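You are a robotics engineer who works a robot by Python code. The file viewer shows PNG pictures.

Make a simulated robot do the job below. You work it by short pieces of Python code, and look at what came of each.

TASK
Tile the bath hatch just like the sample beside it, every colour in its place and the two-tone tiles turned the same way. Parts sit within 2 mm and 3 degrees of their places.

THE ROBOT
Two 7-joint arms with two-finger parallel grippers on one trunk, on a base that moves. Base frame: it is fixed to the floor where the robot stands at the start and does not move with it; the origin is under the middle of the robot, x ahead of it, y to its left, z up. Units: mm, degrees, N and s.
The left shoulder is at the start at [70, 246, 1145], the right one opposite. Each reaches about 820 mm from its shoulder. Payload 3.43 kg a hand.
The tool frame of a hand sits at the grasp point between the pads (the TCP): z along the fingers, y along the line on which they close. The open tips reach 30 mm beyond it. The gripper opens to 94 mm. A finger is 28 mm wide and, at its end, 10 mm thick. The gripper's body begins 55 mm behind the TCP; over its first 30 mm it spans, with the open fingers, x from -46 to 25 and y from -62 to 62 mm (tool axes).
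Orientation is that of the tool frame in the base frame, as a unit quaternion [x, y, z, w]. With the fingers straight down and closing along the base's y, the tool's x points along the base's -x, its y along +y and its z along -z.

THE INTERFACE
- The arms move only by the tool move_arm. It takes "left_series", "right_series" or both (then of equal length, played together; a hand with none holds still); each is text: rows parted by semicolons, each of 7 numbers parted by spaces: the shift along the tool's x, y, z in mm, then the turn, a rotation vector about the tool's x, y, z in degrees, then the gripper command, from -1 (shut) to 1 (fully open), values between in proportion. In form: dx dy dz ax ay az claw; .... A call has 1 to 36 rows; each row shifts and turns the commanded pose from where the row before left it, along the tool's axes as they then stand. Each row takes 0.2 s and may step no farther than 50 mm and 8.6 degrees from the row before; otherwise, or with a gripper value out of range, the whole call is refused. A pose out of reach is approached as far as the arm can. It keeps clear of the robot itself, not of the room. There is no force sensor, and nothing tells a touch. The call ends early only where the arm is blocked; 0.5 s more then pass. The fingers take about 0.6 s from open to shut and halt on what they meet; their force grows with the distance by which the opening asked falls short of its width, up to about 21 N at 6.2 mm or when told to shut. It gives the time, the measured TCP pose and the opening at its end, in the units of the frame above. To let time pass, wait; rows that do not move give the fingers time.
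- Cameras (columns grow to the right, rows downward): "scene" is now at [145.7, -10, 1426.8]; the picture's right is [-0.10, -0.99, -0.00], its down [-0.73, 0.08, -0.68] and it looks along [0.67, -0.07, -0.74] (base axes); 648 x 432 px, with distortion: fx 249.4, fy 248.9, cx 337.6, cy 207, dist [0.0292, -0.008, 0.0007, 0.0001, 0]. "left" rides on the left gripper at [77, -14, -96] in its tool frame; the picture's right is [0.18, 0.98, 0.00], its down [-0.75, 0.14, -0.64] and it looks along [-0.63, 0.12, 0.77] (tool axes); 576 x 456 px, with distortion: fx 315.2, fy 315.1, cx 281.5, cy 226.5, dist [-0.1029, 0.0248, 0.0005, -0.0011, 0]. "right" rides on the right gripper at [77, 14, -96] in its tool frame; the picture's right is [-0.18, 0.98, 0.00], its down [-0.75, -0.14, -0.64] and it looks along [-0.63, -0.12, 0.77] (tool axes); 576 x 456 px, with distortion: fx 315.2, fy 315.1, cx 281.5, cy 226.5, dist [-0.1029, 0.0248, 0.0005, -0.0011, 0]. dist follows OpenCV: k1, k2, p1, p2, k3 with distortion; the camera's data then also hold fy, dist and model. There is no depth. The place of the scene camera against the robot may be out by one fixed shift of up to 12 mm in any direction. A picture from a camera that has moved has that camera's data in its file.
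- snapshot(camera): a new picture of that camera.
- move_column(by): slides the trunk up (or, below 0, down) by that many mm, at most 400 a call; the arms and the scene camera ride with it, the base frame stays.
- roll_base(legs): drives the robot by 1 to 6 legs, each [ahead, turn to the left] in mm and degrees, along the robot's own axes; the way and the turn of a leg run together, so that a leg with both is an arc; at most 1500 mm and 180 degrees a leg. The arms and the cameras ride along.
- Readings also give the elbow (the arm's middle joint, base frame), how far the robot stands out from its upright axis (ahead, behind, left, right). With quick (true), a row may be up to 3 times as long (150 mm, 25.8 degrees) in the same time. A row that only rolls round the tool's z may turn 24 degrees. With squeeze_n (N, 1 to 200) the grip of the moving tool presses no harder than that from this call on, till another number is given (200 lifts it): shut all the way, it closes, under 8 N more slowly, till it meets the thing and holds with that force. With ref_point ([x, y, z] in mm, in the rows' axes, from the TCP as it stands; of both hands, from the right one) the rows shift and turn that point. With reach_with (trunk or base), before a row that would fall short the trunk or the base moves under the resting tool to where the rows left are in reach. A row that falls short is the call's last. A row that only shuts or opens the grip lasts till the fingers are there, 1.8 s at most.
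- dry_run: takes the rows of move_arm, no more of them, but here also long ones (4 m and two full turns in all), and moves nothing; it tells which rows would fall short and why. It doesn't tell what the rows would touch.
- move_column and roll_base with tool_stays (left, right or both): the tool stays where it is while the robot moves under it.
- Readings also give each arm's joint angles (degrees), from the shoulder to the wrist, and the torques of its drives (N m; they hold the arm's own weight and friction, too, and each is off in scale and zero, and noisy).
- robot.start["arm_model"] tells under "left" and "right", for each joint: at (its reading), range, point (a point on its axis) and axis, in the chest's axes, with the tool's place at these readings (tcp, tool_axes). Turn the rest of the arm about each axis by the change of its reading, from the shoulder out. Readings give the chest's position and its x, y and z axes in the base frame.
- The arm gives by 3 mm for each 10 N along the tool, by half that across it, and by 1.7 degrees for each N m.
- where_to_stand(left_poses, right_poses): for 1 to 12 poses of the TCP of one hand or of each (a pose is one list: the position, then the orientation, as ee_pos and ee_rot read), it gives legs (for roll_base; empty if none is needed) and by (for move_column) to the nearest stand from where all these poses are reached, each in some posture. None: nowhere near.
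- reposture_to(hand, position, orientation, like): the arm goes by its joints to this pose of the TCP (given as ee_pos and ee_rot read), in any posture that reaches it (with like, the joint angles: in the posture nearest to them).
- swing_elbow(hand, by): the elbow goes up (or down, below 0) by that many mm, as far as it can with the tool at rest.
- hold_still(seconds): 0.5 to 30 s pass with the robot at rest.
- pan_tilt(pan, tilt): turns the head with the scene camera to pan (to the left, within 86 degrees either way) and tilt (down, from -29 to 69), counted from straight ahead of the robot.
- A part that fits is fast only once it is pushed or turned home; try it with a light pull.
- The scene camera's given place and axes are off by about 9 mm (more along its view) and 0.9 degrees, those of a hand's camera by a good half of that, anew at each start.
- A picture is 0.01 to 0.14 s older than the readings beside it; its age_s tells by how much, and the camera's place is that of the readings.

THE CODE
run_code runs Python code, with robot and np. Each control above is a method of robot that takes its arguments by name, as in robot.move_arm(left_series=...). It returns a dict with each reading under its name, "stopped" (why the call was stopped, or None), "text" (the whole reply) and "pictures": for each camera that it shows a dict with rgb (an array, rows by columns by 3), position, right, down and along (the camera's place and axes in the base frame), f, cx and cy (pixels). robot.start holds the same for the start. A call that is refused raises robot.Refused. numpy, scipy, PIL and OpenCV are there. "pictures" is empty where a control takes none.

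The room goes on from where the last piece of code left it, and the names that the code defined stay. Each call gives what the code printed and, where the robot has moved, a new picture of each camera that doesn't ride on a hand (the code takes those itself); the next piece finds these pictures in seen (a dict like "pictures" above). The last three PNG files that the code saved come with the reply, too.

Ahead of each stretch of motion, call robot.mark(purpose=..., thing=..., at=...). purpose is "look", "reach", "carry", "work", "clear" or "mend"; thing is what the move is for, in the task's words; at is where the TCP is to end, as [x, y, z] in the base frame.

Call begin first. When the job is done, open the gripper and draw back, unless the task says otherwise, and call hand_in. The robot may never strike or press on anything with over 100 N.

Request:
begin()

```text
The code runs in /workdir/runs/start0.
clock: 0.0
left_ee_pos: [574.2, 95.1, 1090.5]
left_ee_rot: [0.0, 1.0, 0.0, 0.001]
left_opening: 94.2
left_joint angles: [142.1, -4.7, 20.4, 70.7, 15.6, -85.6, 46.8]
left_joint torques: [16.68, 3.66, 2.1, -6.93, 0.27, 0.11, -0.06]
left_elbow: [271.1, 212.6, 1354.0]
right_ee_pos: [293.4, -305.0, 1106.9]
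right_ee_rot: [0.001, 1.0, 0.001, 0.0]
right_opening: 94.3
right_joint angles: [137.0, 90.6, 77.0, 139.1, -4.6, -146.1, 112.5]
right_joint torques: [5.6, -5.55, 6.2, -3.04, 0.02, 0.03, -0.02]
right_elbow: [94.5, -536.8, 1160.9]
trunk travel left (down, up): [-725.0, 115.0]
robot x, y, heading: [-0.2, -0.8, 0.2]
stands out: [635.0, 272.0, 309.0, 603.0]
chest position: [-0.5, -0.1, 1145.3]
chest axes: [[1.0, 0.0, -0.0001], [0.0, 1.0, 0.0001], [0.0001, -0.0001, 1.0]]
head pan, tilt: [-5.9, 47.5]
at 0 s; pictures: scene
```

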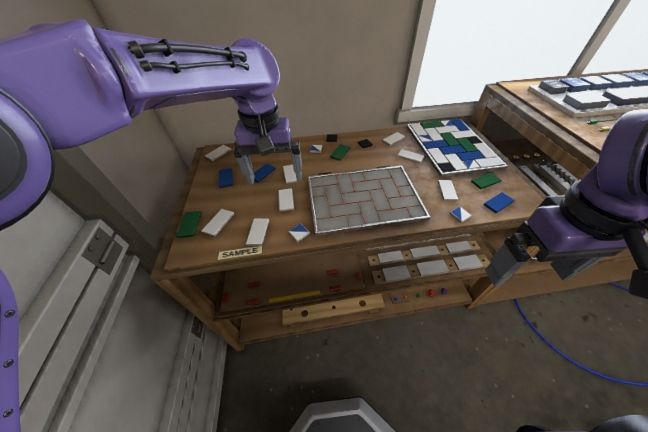

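```python
import cv2, json
from PIL import Image
print(robot.start.keys())
print({k:(v if k!='rgb' else v.shape) for k,v in robot.start['pictures']['scene'].items()})
print(robot.start['arm_model'])
print(robot.start['text'])
def save(img,name,s=1,crop=None):
    if crop: img=img[crop[1]:crop[3],crop[0]:crop[2]]
    if s!=1: img=cv2.resize(img,None,fx=s,fy=s,interpolation=cv2.INTER_CUBIC)
    Image.fromarray(img).save(name)
S0=robot.start['pictures']['scene']
save(S0['rgb'],'s0.png',4,(150,100,560,280))
r=robot.snapshot(camera='left'); L0=r['pictures']['left']; save(L0['rgb'],'l0.png',2)
print({k:(v if k!='rgb' else v.shape) for k,v in L0.items()})
r=robot.snapshot(camera='right'); R0=r['pictures']['right']; save(R0['rgb'],'r0.png',2)
print(r.keys()); print(r['text'])
```

```text
dict_keys(['stopped', 'text', 'clock', 'left_ee_pos', 'left_ee_rot', 'left_opening', 'left_joint angles', 'left_joint torques', 'left_elbow', 'right_ee_pos', 'right_ee_rot', 'right_opening', 'right_joint angles', 'right_joint torques', 'right_elbow', 'trunk travel left (down, up)', 'robot x, y, heading', 'stands out', 'chest position', 'chest axes', 'head pan, tilt', 'pictures', 'arm_model'])
{'position': array([ 145.7,  -10. , 1426.8]), 'right': array([-1.021e-01, -9.948e-01, -1.000e-04]), 'down': array([-0.7332,  0.0754, -0.6758]), 'along': array([ 0.6723, -0.0689, -0.7371]), 'f': 249.4, 'cx': 337.6, 'cy': 207.0, 'fy': 248.9, 'dist': array([ 0.0292, -0.008 ,  0.0007,  0.0001,  0.    ]), 'model': 'radial', 'age_s': 0.088, 'rgb': (432, 648, 3)}
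{'left': {'at': [142.06, -4.73, 20.37, 70.73, 15.6, -85.61, 46.75], 'range': [[-66.0, 170.0], [-23.0, 147.0], [-147.0, 147.0], [2.0, 144.0], [-164.0, 164.0], [-164.0, 164.0], [-172.0, 172.0]], 'point': [[69.9, 177.2, 0.1], [69.9, 246.4, 0.0], [123.1, 239.3, 68.3], [268.7, 212.3, 209.9], [373.3, 175.5, 205.0], [574.3, 94.8, 135.4], [574.3, 94.8, 80.4]], 'axis': [[0.0, -1.0, 0.0001], [-0.7887, 0.0001, 0.6147], [-0.6126, 0.0823, -0.7861], [0.322, 0.9343, -0.1531], [-0.8835, 0.3546, 0.306], [-0.6313, -0.5933, 0.4995], [-0.0015, 0.0005, 1.0]], 'slides': [False, False, False, False, False, False, False], 'tcp': [574.5, 94.7, -54.6], 'tool_axes': [[-1.0, -0.0004, -0.0015], [-0.0004, 1.0, -0.0005], [0.0015, -0.0005, -1.0]]}, 'right': {'at': [137.03, 90.55, 77.02, 139.1, -4.59, -146.06, 112.46], 'range': [[-66.0, 170.0], [-23.0, 147.0], [-147.0, 147.0], [2.0, 144.0], [-164.0, 164.0], [-164.0, 164.0], [-172.0, 172.0]], 'point': [[69.9, -176.9, 0.1], [69.9, -246.1, 0.1], [69.3, -333.0, -0.5], [92.5, -535.9, 14.7], [169.6, -475.3, 66.9], [294.1, -304.8, 151.5], [294.1, -304.8, 96.5]], 'axis': [[0.0, -1.0, 0.0001], [0.7317, -0.0001, -0.6816], [-0.0066, -1.0, -0.0069], [-0.56, -0.002, 0.8285], [0.5474, 0.7497, 0.3719], [0.8003, 0.3308, -0.5001], [0.0002, -0.0002, -1.0]], 'slides': [False, False, False, False, False, False, False], 'tcp': [294.1, -304.8, -38.5], 'tool_axes': [[-1.0, -0.0001, -0.0002], [-0.0001, 1.0, -0.0002], [0.0002, -0.0002, -1.0]]}}
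clock: 0.0
left_ee_pos: [574.2, 95.1, 1090.5]
left_ee_rot: [0.0, 1.0, 0.0, 0.001]
left_opening: 94.2
left_joint angles: [142.1, -4.7, 20.4, 70.7, 15.6, -85.6, 46.8]
left_joint torques: [16.68, 3.66, 2.1, -6.93, 0.27, 0.11, -0.06]
left_elbow: [271.1, 212.6, 1354.0]
right_ee_pos: [293.4, -305.0, 1106.9]
right_ee_rot: [0.001, 1.0, 0.001, 0.0]
right_opening: 94.3
right_joint angles: [137.0, 90.6, 77.0, 139.1, -4.6, -146.1, 112.5]
right_joint torques: [5.6, -5.55, 6.2, -3.04, 0.02, 0.03, -0.02]
right_elbow: [94.5, -536.8, 1160.9]
trunk travel left (down, up): [-725.0, 115.0]
robot x, y, heading: [-0.2, -0.8, 0.2]
stands out: [635.0, 272.0, 309.0, 603.0]
chest position: [-0.5, -0.1, 1145.3]
chest axes: [[1.0, 0.0, -0.0001], [0.0, 1.0, 0.0001], [0.0001, -0.0001, 1.0]]
head pan, tilt: [-5.9, 47.5]
{'position': array([ 498.6,   80.1, 1186.4]), 'right': array([-0.184 ,  0.9829, -0.001 ]), 'down': array([0.7522, 0.1415, 0.6435]), 'along': array([ 0.6328,  0.1177, -0.7654]), 'f': 315.2, 'cx': 281.5, 'cy': 226.5, 'fy': 315.1, 'dist': array([-0.1029,  0.0248,  0.0005, -0.0011,  0.    ]), 'model': 'radial', 'age_s': 0.097, 'rgb': (456, 576, 3)}
dict_keys(['stopped', 'text', 'taken', 'pictures'])
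taken
at 0 s; pictures: s0.png, l0.png, r0.png
```

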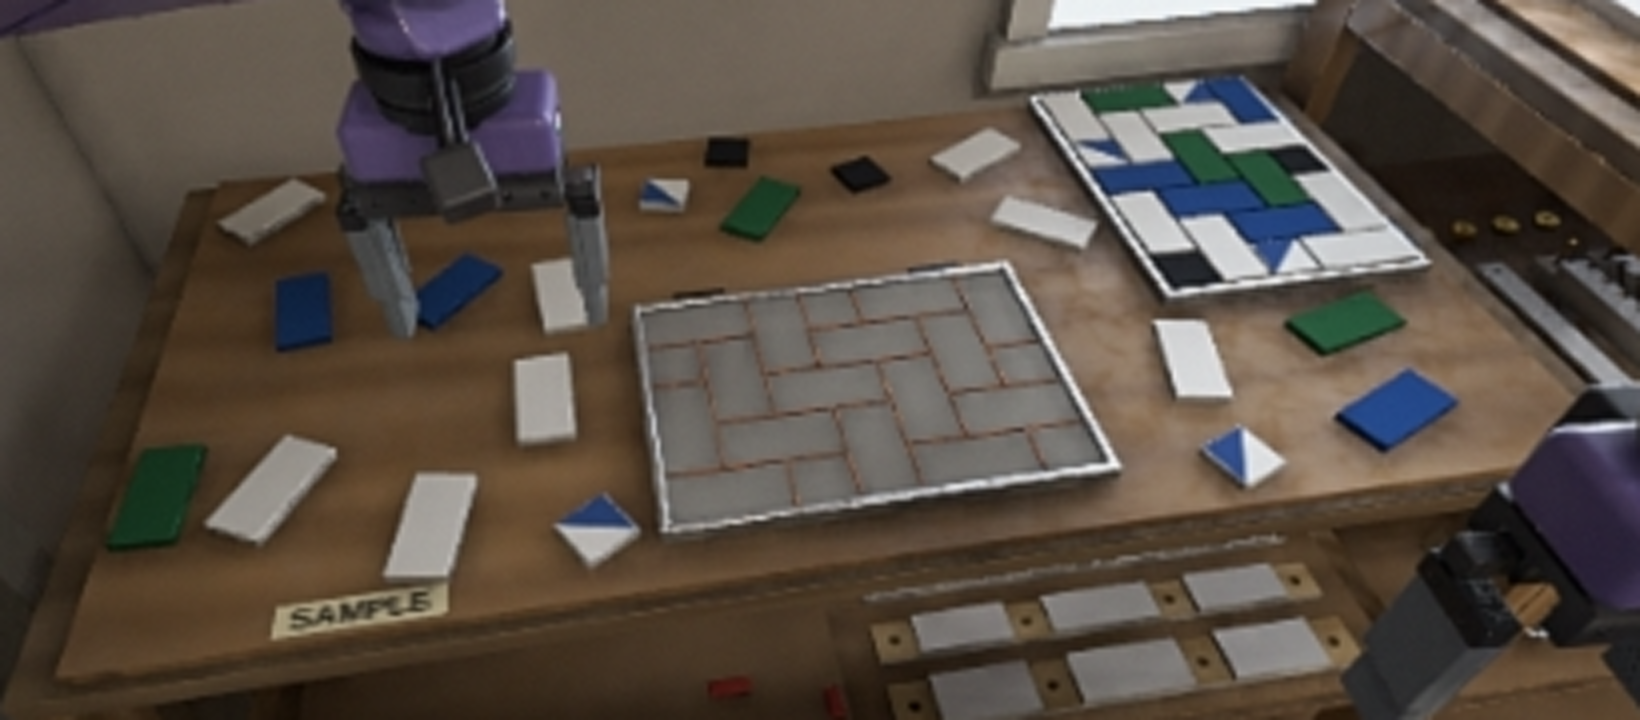

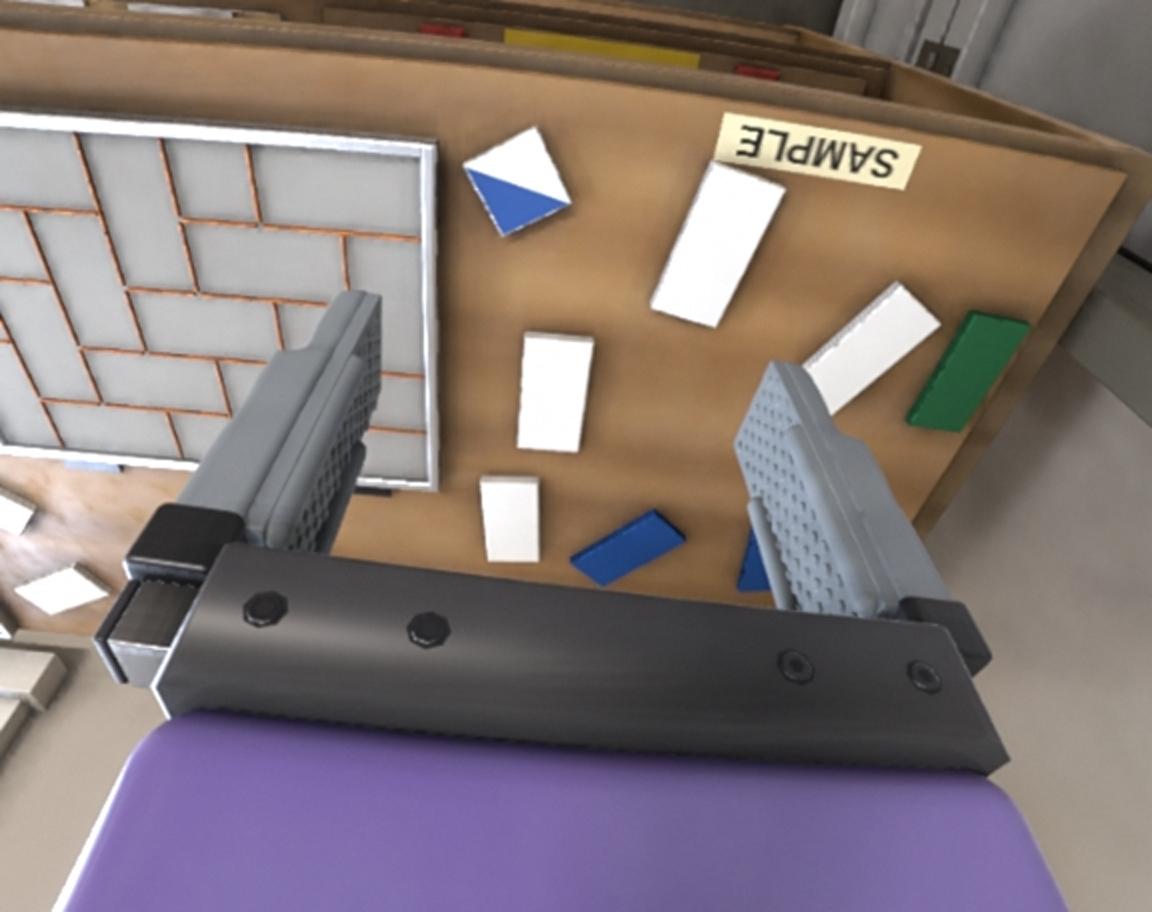

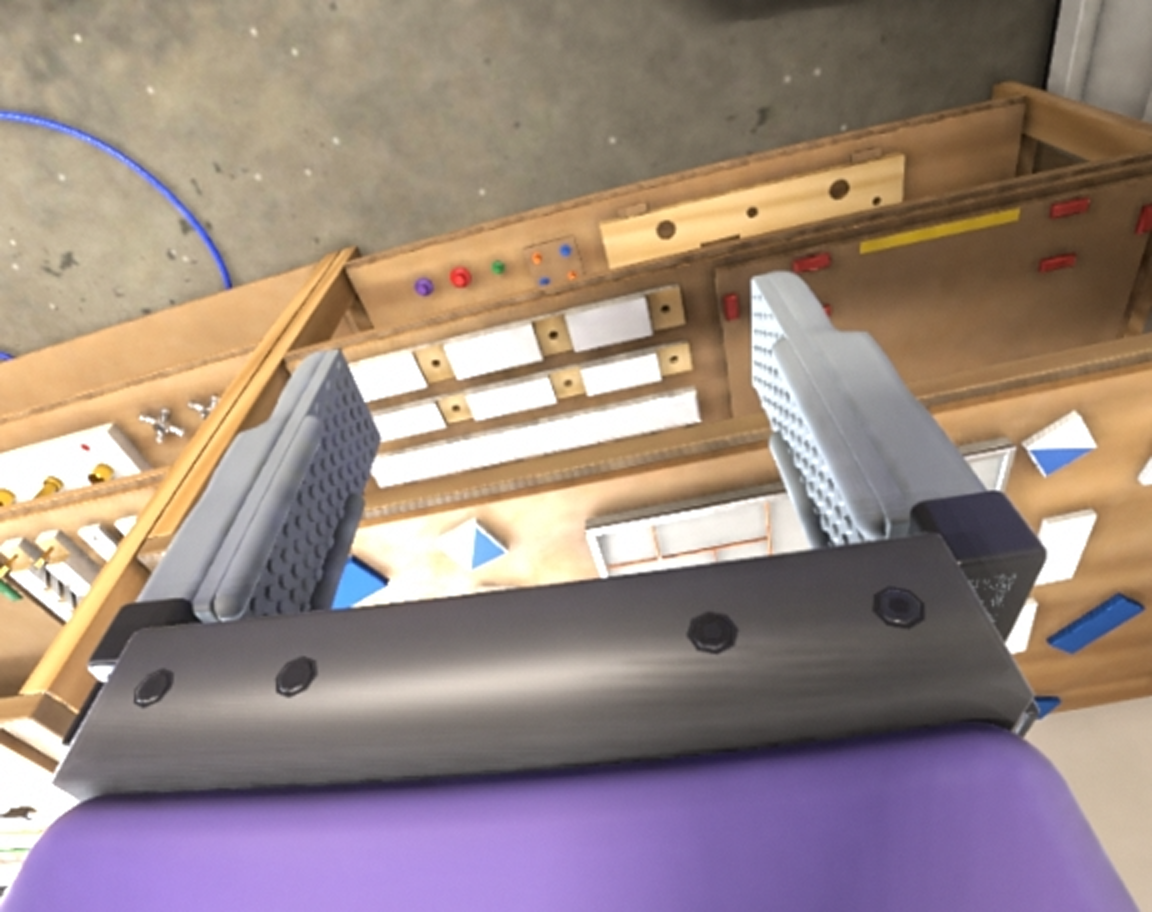

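```python
from scipy.spatial.transform import Rotation as Rot
def Kmat(c): return np.array([[c['f'],0,c['cx']],[0,c['fy'],c['cy']],[0,0,1.]])
def Rcam(c):
    M=np.stack([c['right'],c['down'],c['along']],1)
    u,s,vt=np.linalg.svd(M); return u@vt
def rays(c,px):
    px=np.array(px,float).reshape(-1,1,2)
    n=cv2.undistortPointsIter(px,Kmat(c),np.array(c['dist'],float),None,None,(3,50,1e-9)).reshape(-1,2)
    d=np.c_[n,np.ones(len(n))]@Rcam(c).T
    return d/np.linalg.norm(d,axis=1,keepdims=True)
def onz(c,px,z):
    d=rays(c,px); p=np.array(c['position'])
    return p+d*((z-p[2])/d[:,2])[:,None]
def proj(c,P):
    P=np.array(P,float).reshape(-1,3)
    q=(P-c['position'])@Rcam(c)
    x=q[:,0]/q[:,2]; y=q[:,1]/q[:,2]; r2=x*x+y*y
    k1,k2,p1,p2,k3=c['dist']
    rad=1+k1*r2+k2*r2*r2+k3*r2**3
    xd=x*rad+2*p1*x*y+p2*(r2+2*x*x); yd=y*rad+p1*(r2+2*y*y)+2*p2*x*y
    return np.c_[c['f']*xd+c['cx'],c['fy']*yd+c['cy']]
def tri(obs):
    A=np.zeros((3,3)); b=np.zeros(3)
    for c,px in obs:
        d=rays(c,[px])[0]; M=np.eye(3)-np.outer(d,d); A+=M; b+=M@c['position']
    p=np.linalg.solve(A,b)
    return p,[np.linalg.norm((np.eye(3)-np.outer(rays(c,[px])[0],rays(c,[px])[0]))@(p-c['position'])) for c,px in obs]
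def sp(x,y): return ((x+.5)/4-.5+150,(y+.5)/4-.5+100)
def hp(x,y): return ((x+.5)/2-.5,(y+.5)/2-.5)
for a,b in [((662,530),(436,143)),((636,308),(437,488)),((556,526),(570,203)),((639,529),(465,165)),((604,493),(504,235)),((591,565),(536,128)),((271,638),(906,190)),((447,614),(724,113))]:
    print(tri([(S0,sp(*a)),(L0,hp(*b))]))
def ortho(c,z,x0,x1,y0,y1,res=1.0):
    # image: up = +x, left = +y
    xs=np.arange(x1,x0,-res); ys=np.arange(y1,y0,-res)
    X,Y=np.meshgrid(xs,ys,indexing='ij')
    P=np.c_[X.ravel(),Y.ravel(),np.full(X.size,z)]
    uv=proj(c,P).astype(np.float32)
    q=(P-c['position'])@Rcam(c)
    bad=(q[:,2]<=0)|(np.hypot(q[:,0],q[:,1])/np.maximum(q[:,2],1e-6)>1.75)
    uv[bad]=-10
    return cv2.remap(c['rgb'],uv[:,0].reshape(X.shape),uv[:,1].reshape(X.shape),cv2.INTER_CUBIC)
save(S0['rgb'],'s1.png',10,(400,110,515,182))
```

```text
(array([598.91819242,  18.96798985, 820.4339524 ]), [np.float64(8.459054429629031), np.float64(8.459054429629068)])
(array([914.21752212,  32.73864531, 768.51457008]), [np.float64(8.11306907712449), np.float64(8.113069077124418)])
(array([618.66468191,  98.87507117, 814.10095589]), [np.float64(7.141181106348966), np.float64(7.141181106349049)])
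(array([610.40631105,  35.8789261 , 810.06156793]), [np.float64(7.3100334872242705), np.float64(7.31003348722427)])
(array([646.68279381,  62.8493025 , 812.92458078]), [np.float64(7.8729964343262235), np.float64(7.872996434326297)])
(array([582.62991772,  72.64004582, 809.16403166]), [np.float64(7.250084228503318), np.float64(7.250084228503332)])
(array([573.65053939, 313.6588619 , 773.56875303]), [np.float64(8.253106319633948), np.float64(8.25310631963388)])
(array([552.56479284, 173.4527372 , 810.71818606]), [np.float64(5.987413866578978), np.float64(5.987413866578894)])
at 0 s; pictures: s1.png
```

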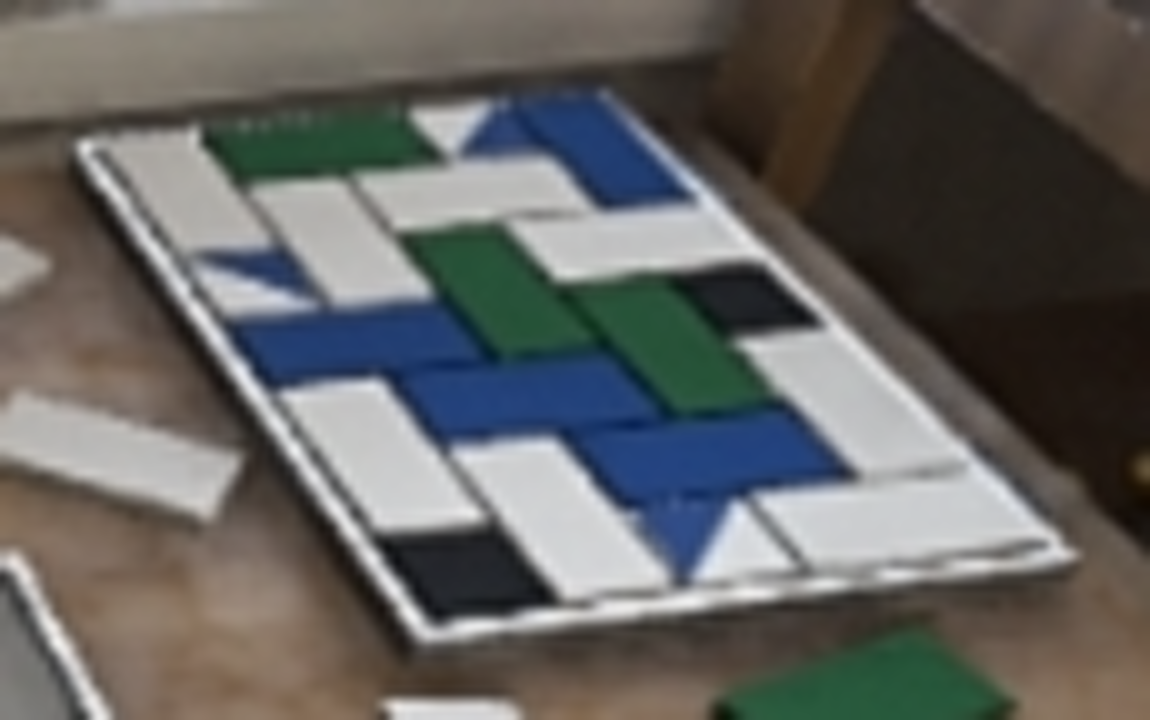

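```python
o=ortho(S0,815,500,1150,-750,500,0.8); save(o,'o_s.png')
o=ortho(L0,815,500,1150,-750,500,0.8); save(o,'o_l.png')
```

```text
at 0 s; pictures: o_s.png, o_l.png
```

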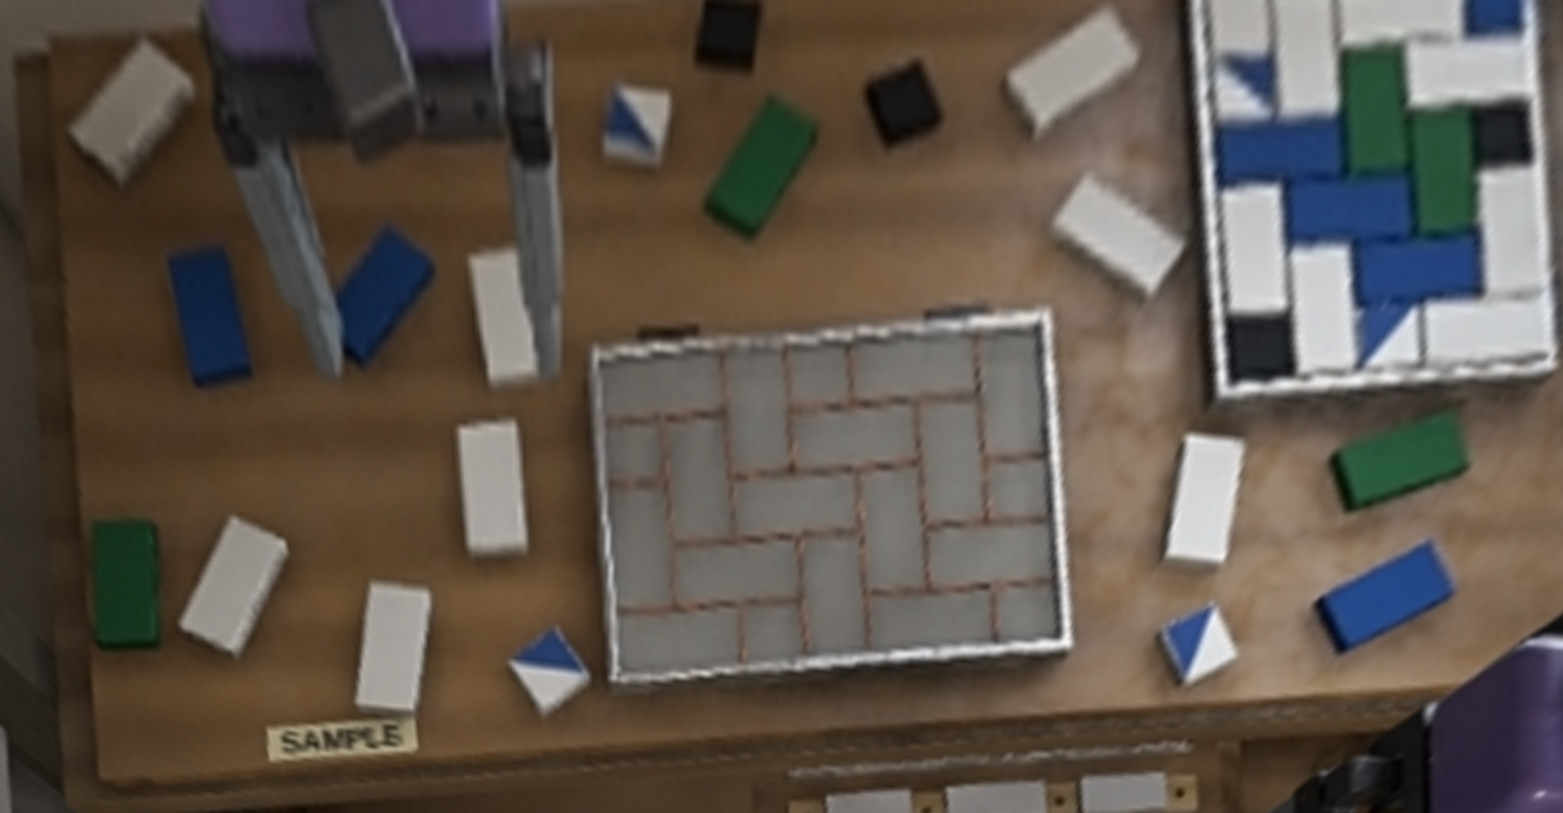

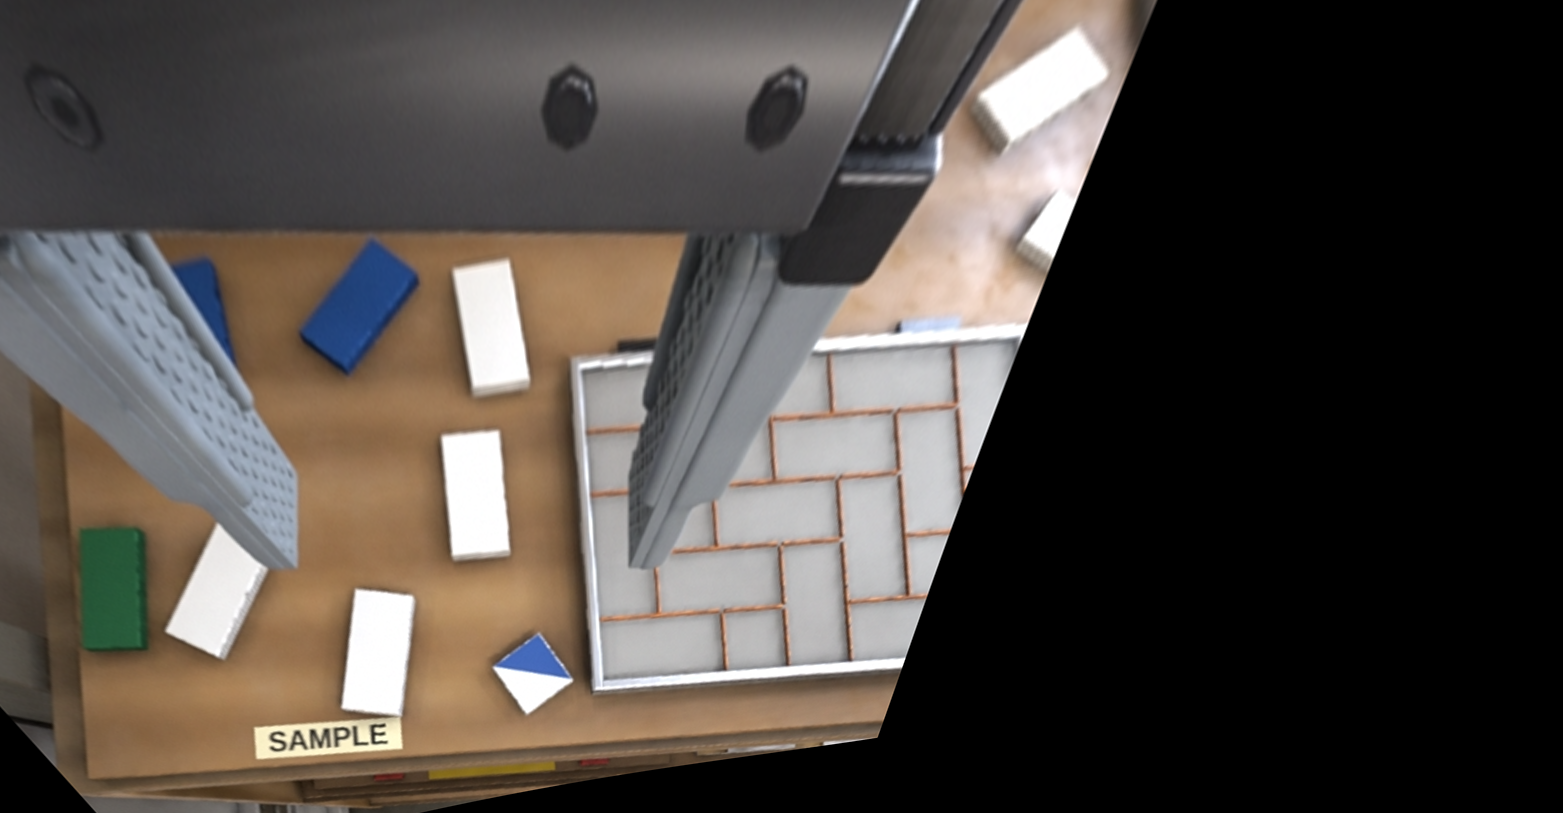

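```python
def Rz(a): return Rot.from_euler('z',a,degrees=True).as_matrix()
DOWN=np.array([[-1,0,0],[0,1,0],[0,0,-1.]])
def Rdown(yaw): return Rz(yaw)@DOWN
def quat(R): return Rot.from_matrix(R).as_quat()
def pose(p,yaw): return [float(v) for v in list(p)+list(quat(Rdown(yaw)))]
for name,arm,ps in [('hatch L','left',[pose([640,-20,850],4),pose([850,-340,850],4),pose([850,0,850],4),pose([640,-340,850],4)]),
                ('hatch R','right',[pose([640,-20,850],4),pose([850,-340,850],4),pose([850,0,850],4),pose([640,-340,850],4)]),
                ('black L','left',[pose([1125,-85,845],0)]),
                ('black R','right',[pose([1125,-85,845],0)]),
                ('white L','left',[pose([1065,395,845],-40)]),
                ('white R','right',[pose([1090,-360,845],-50)]),
                ('green','left',[pose([1015,-110,845],-30)]),]:
    try:
        r=robot.where_to_stand(**{arm+'_poses':ps}); print(name,r['text'])
    except Exception as e: print(name,'ERR',e)
o=ortho(S0,815,450,1350,-950,550,1.0); save(o,'o_s.png')
save(S0['rgb'],'s_full.png',2)
```

```text
hatch L legs: [[0.0, -53.1], [375.0, 0.0], [0.0, 23.1]]
by: 0.0
hatch R legs: [[225.0, 0.0], [0.0, 30.0]]
by: 0.0
black L legs: None
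by: None
black R legs: None
by: None
white L legs: None
by: None
white R legs: None
by: None
green legs: [[0.0, -33.7], [270.4, 0.0], [0.0, -26.3]]
by: -100.0
at 0 s; pictures: scene, o_s.png, s_full.png
```

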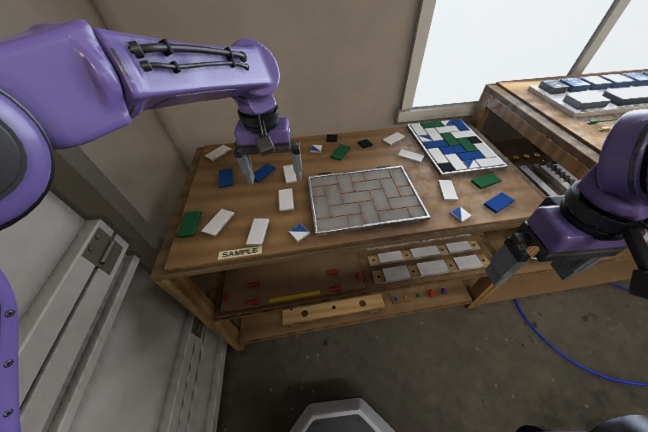

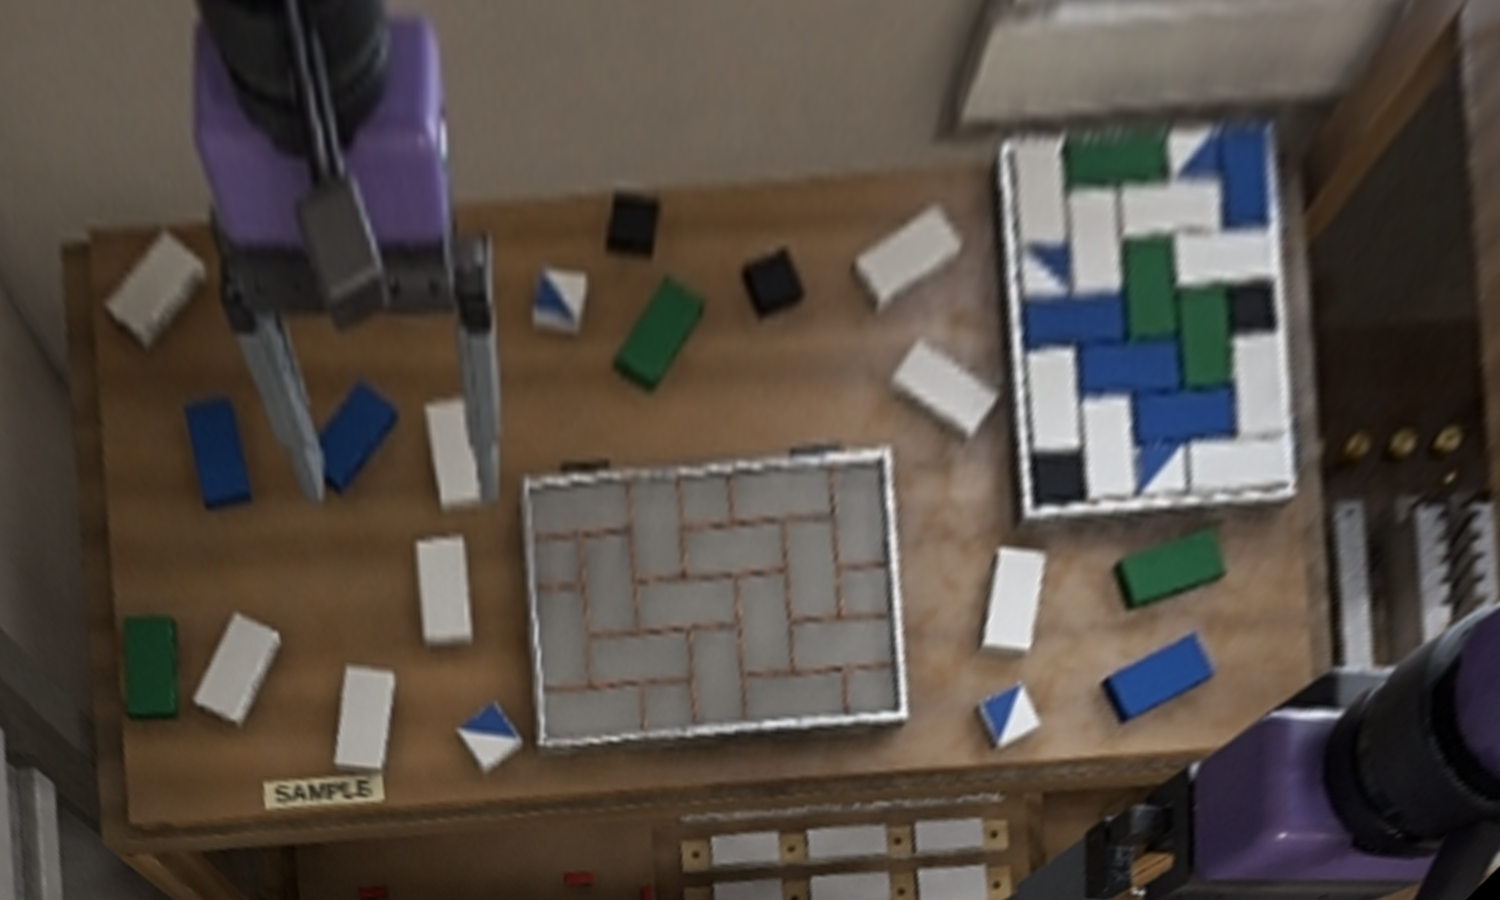

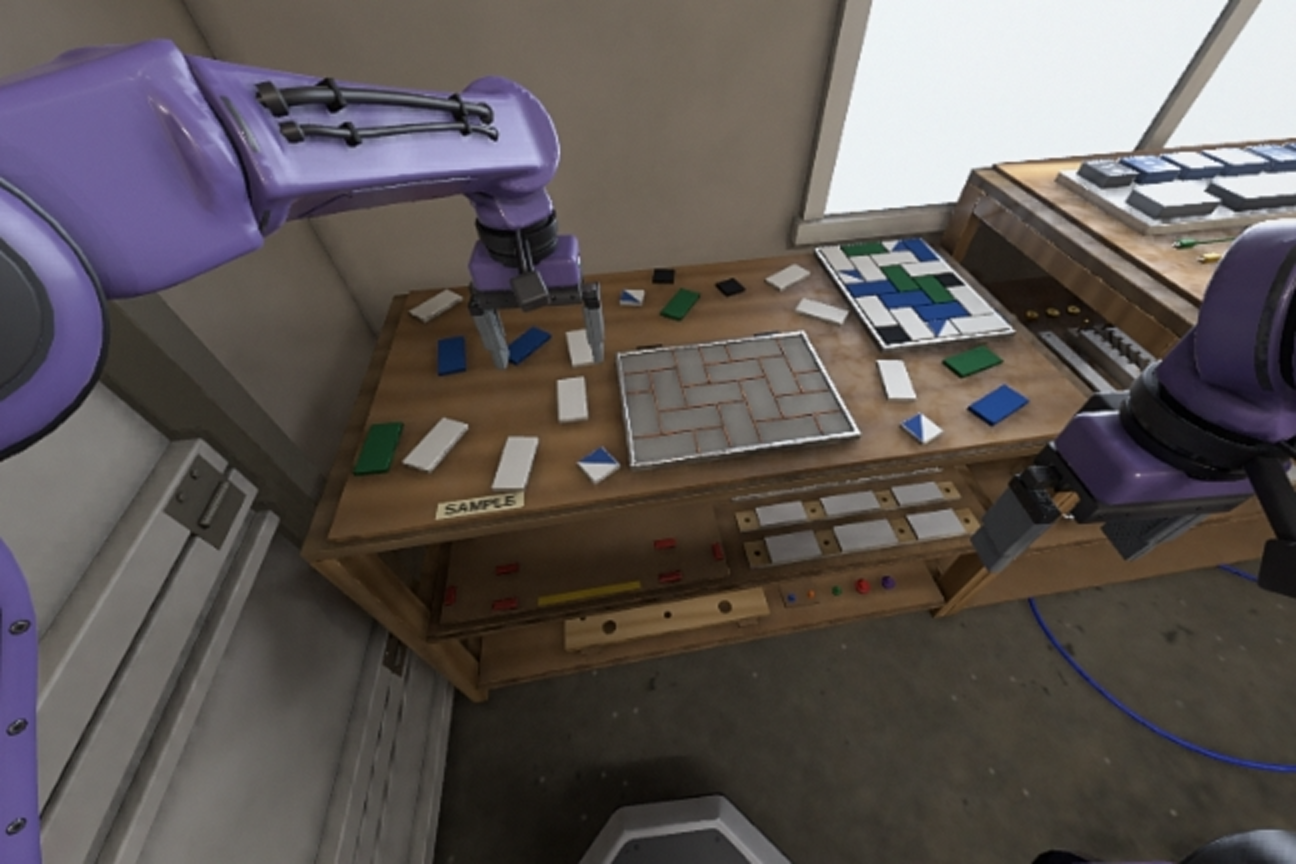

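```python
print('floor line',onz(S0,[hp(455,700),hp(437,860),hp(478,701),hp(489,697),hp(937,616),hp(1030,598)],0))
for z in (200,300,400): print('base',z,onz(S0,[hp(620,808),hp(721,796),hp(582,860),hp(787,860)],z).round())
print('bench',onz(S0,[hp(303,556),hp(330,538),hp(393,297),hp(1050,435),hp(1090,398)],805).round())
AM=robot.start['arm_model']
def fk(arm,q,all=False):
    m=AM[arm]; R=np.eye(3); t=np.zeros(3); pts=[]; axs=[]
    for i in range(7):
        a=np.array(m['axis'][i]); a/=np.linalg.norm(a); p=np.array(m['point'][i])
        pts.append(R@p+t); axs.append(R@a)
        Ri=Rot.from_rotvec(a*np.radians(q[i]-m['at'][i])).as_matrix()
        t=R@(p-Ri@p)+t; R=R@Ri
    P=R@np.array(m['tcp'])+t; Rt=R@np.array(m['tool_axes']).T
    return (P,Rt,np.array(pts),np.array(axs)) if all else (P,Rt)
for e in (2,5,10,15,20,30,40):
    q=np.array(AM['left']['at']); q[3]=e
    P,Rt,pts,axs=fk('left',q,True); print(e,np.linalg.norm(pts[5]-pts[1]))
o=ortho(S0,0,-100,1100,-900,900,1.5); save(o,'o_floor.png')
```

```text
floor line [[  530.98554335   510.17514816     0.        ]
 [  230.15340618   487.19206083     0.        ]
 [  522.29203289   452.38631682     0.        ]
 [  528.34681686   426.33601037     0.        ]
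 [  607.82484984  -794.4526723      0.        ]
 [  632.48221728 -1080.96543042     0.        ]]
base 200 [[ 256.   86.  200.]
 [ 254. -109.  200.]
 [ 190.  157.  200.]
 [ 152. -213.  200.]]
base 300 [[ 247.   78.  300.]
 [ 245. -101.  300.]
 [ 186.  143.  300.]
 [ 152. -197.  300.]]
base 400 [[ 238.   71.  400.]
 [ 236.  -93.  400.]
 [ 183.  129.  400.]
 [ 151. -180.  400.]]
bench [[ 510.  450.  805.]
 [ 534.  424.  805.]
 [1114.  497.  805.]
 [ 607. -663.  805.]
 [ 679. -779.  805.]]
2 625.0051272237483
5 626.058600399351
10 626.8655429417473
15 626.485275008458
20 624.9185315235388
30 618.2400194188847
40 606.881641146719
at 0 s; pictures: o_floor.png
```

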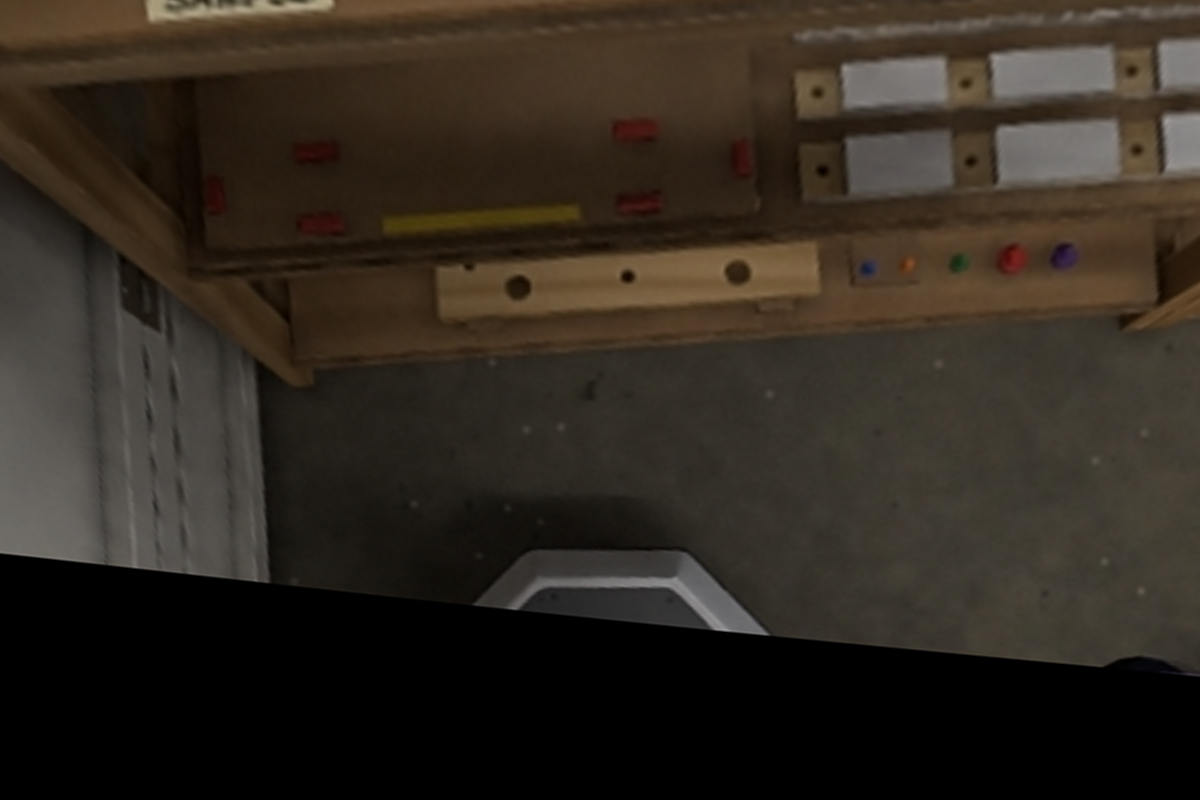

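```python
save(L0['rgb'],'a.png',7,(60,45,300,175))
save(L0['rgb'],'b.png',8,(200,160,400,305))
save(R0['rgb'],'c.png',6,(280,200,576,365))
```

```text
at 0 s; pictures: a.png, b.png, c.png
```

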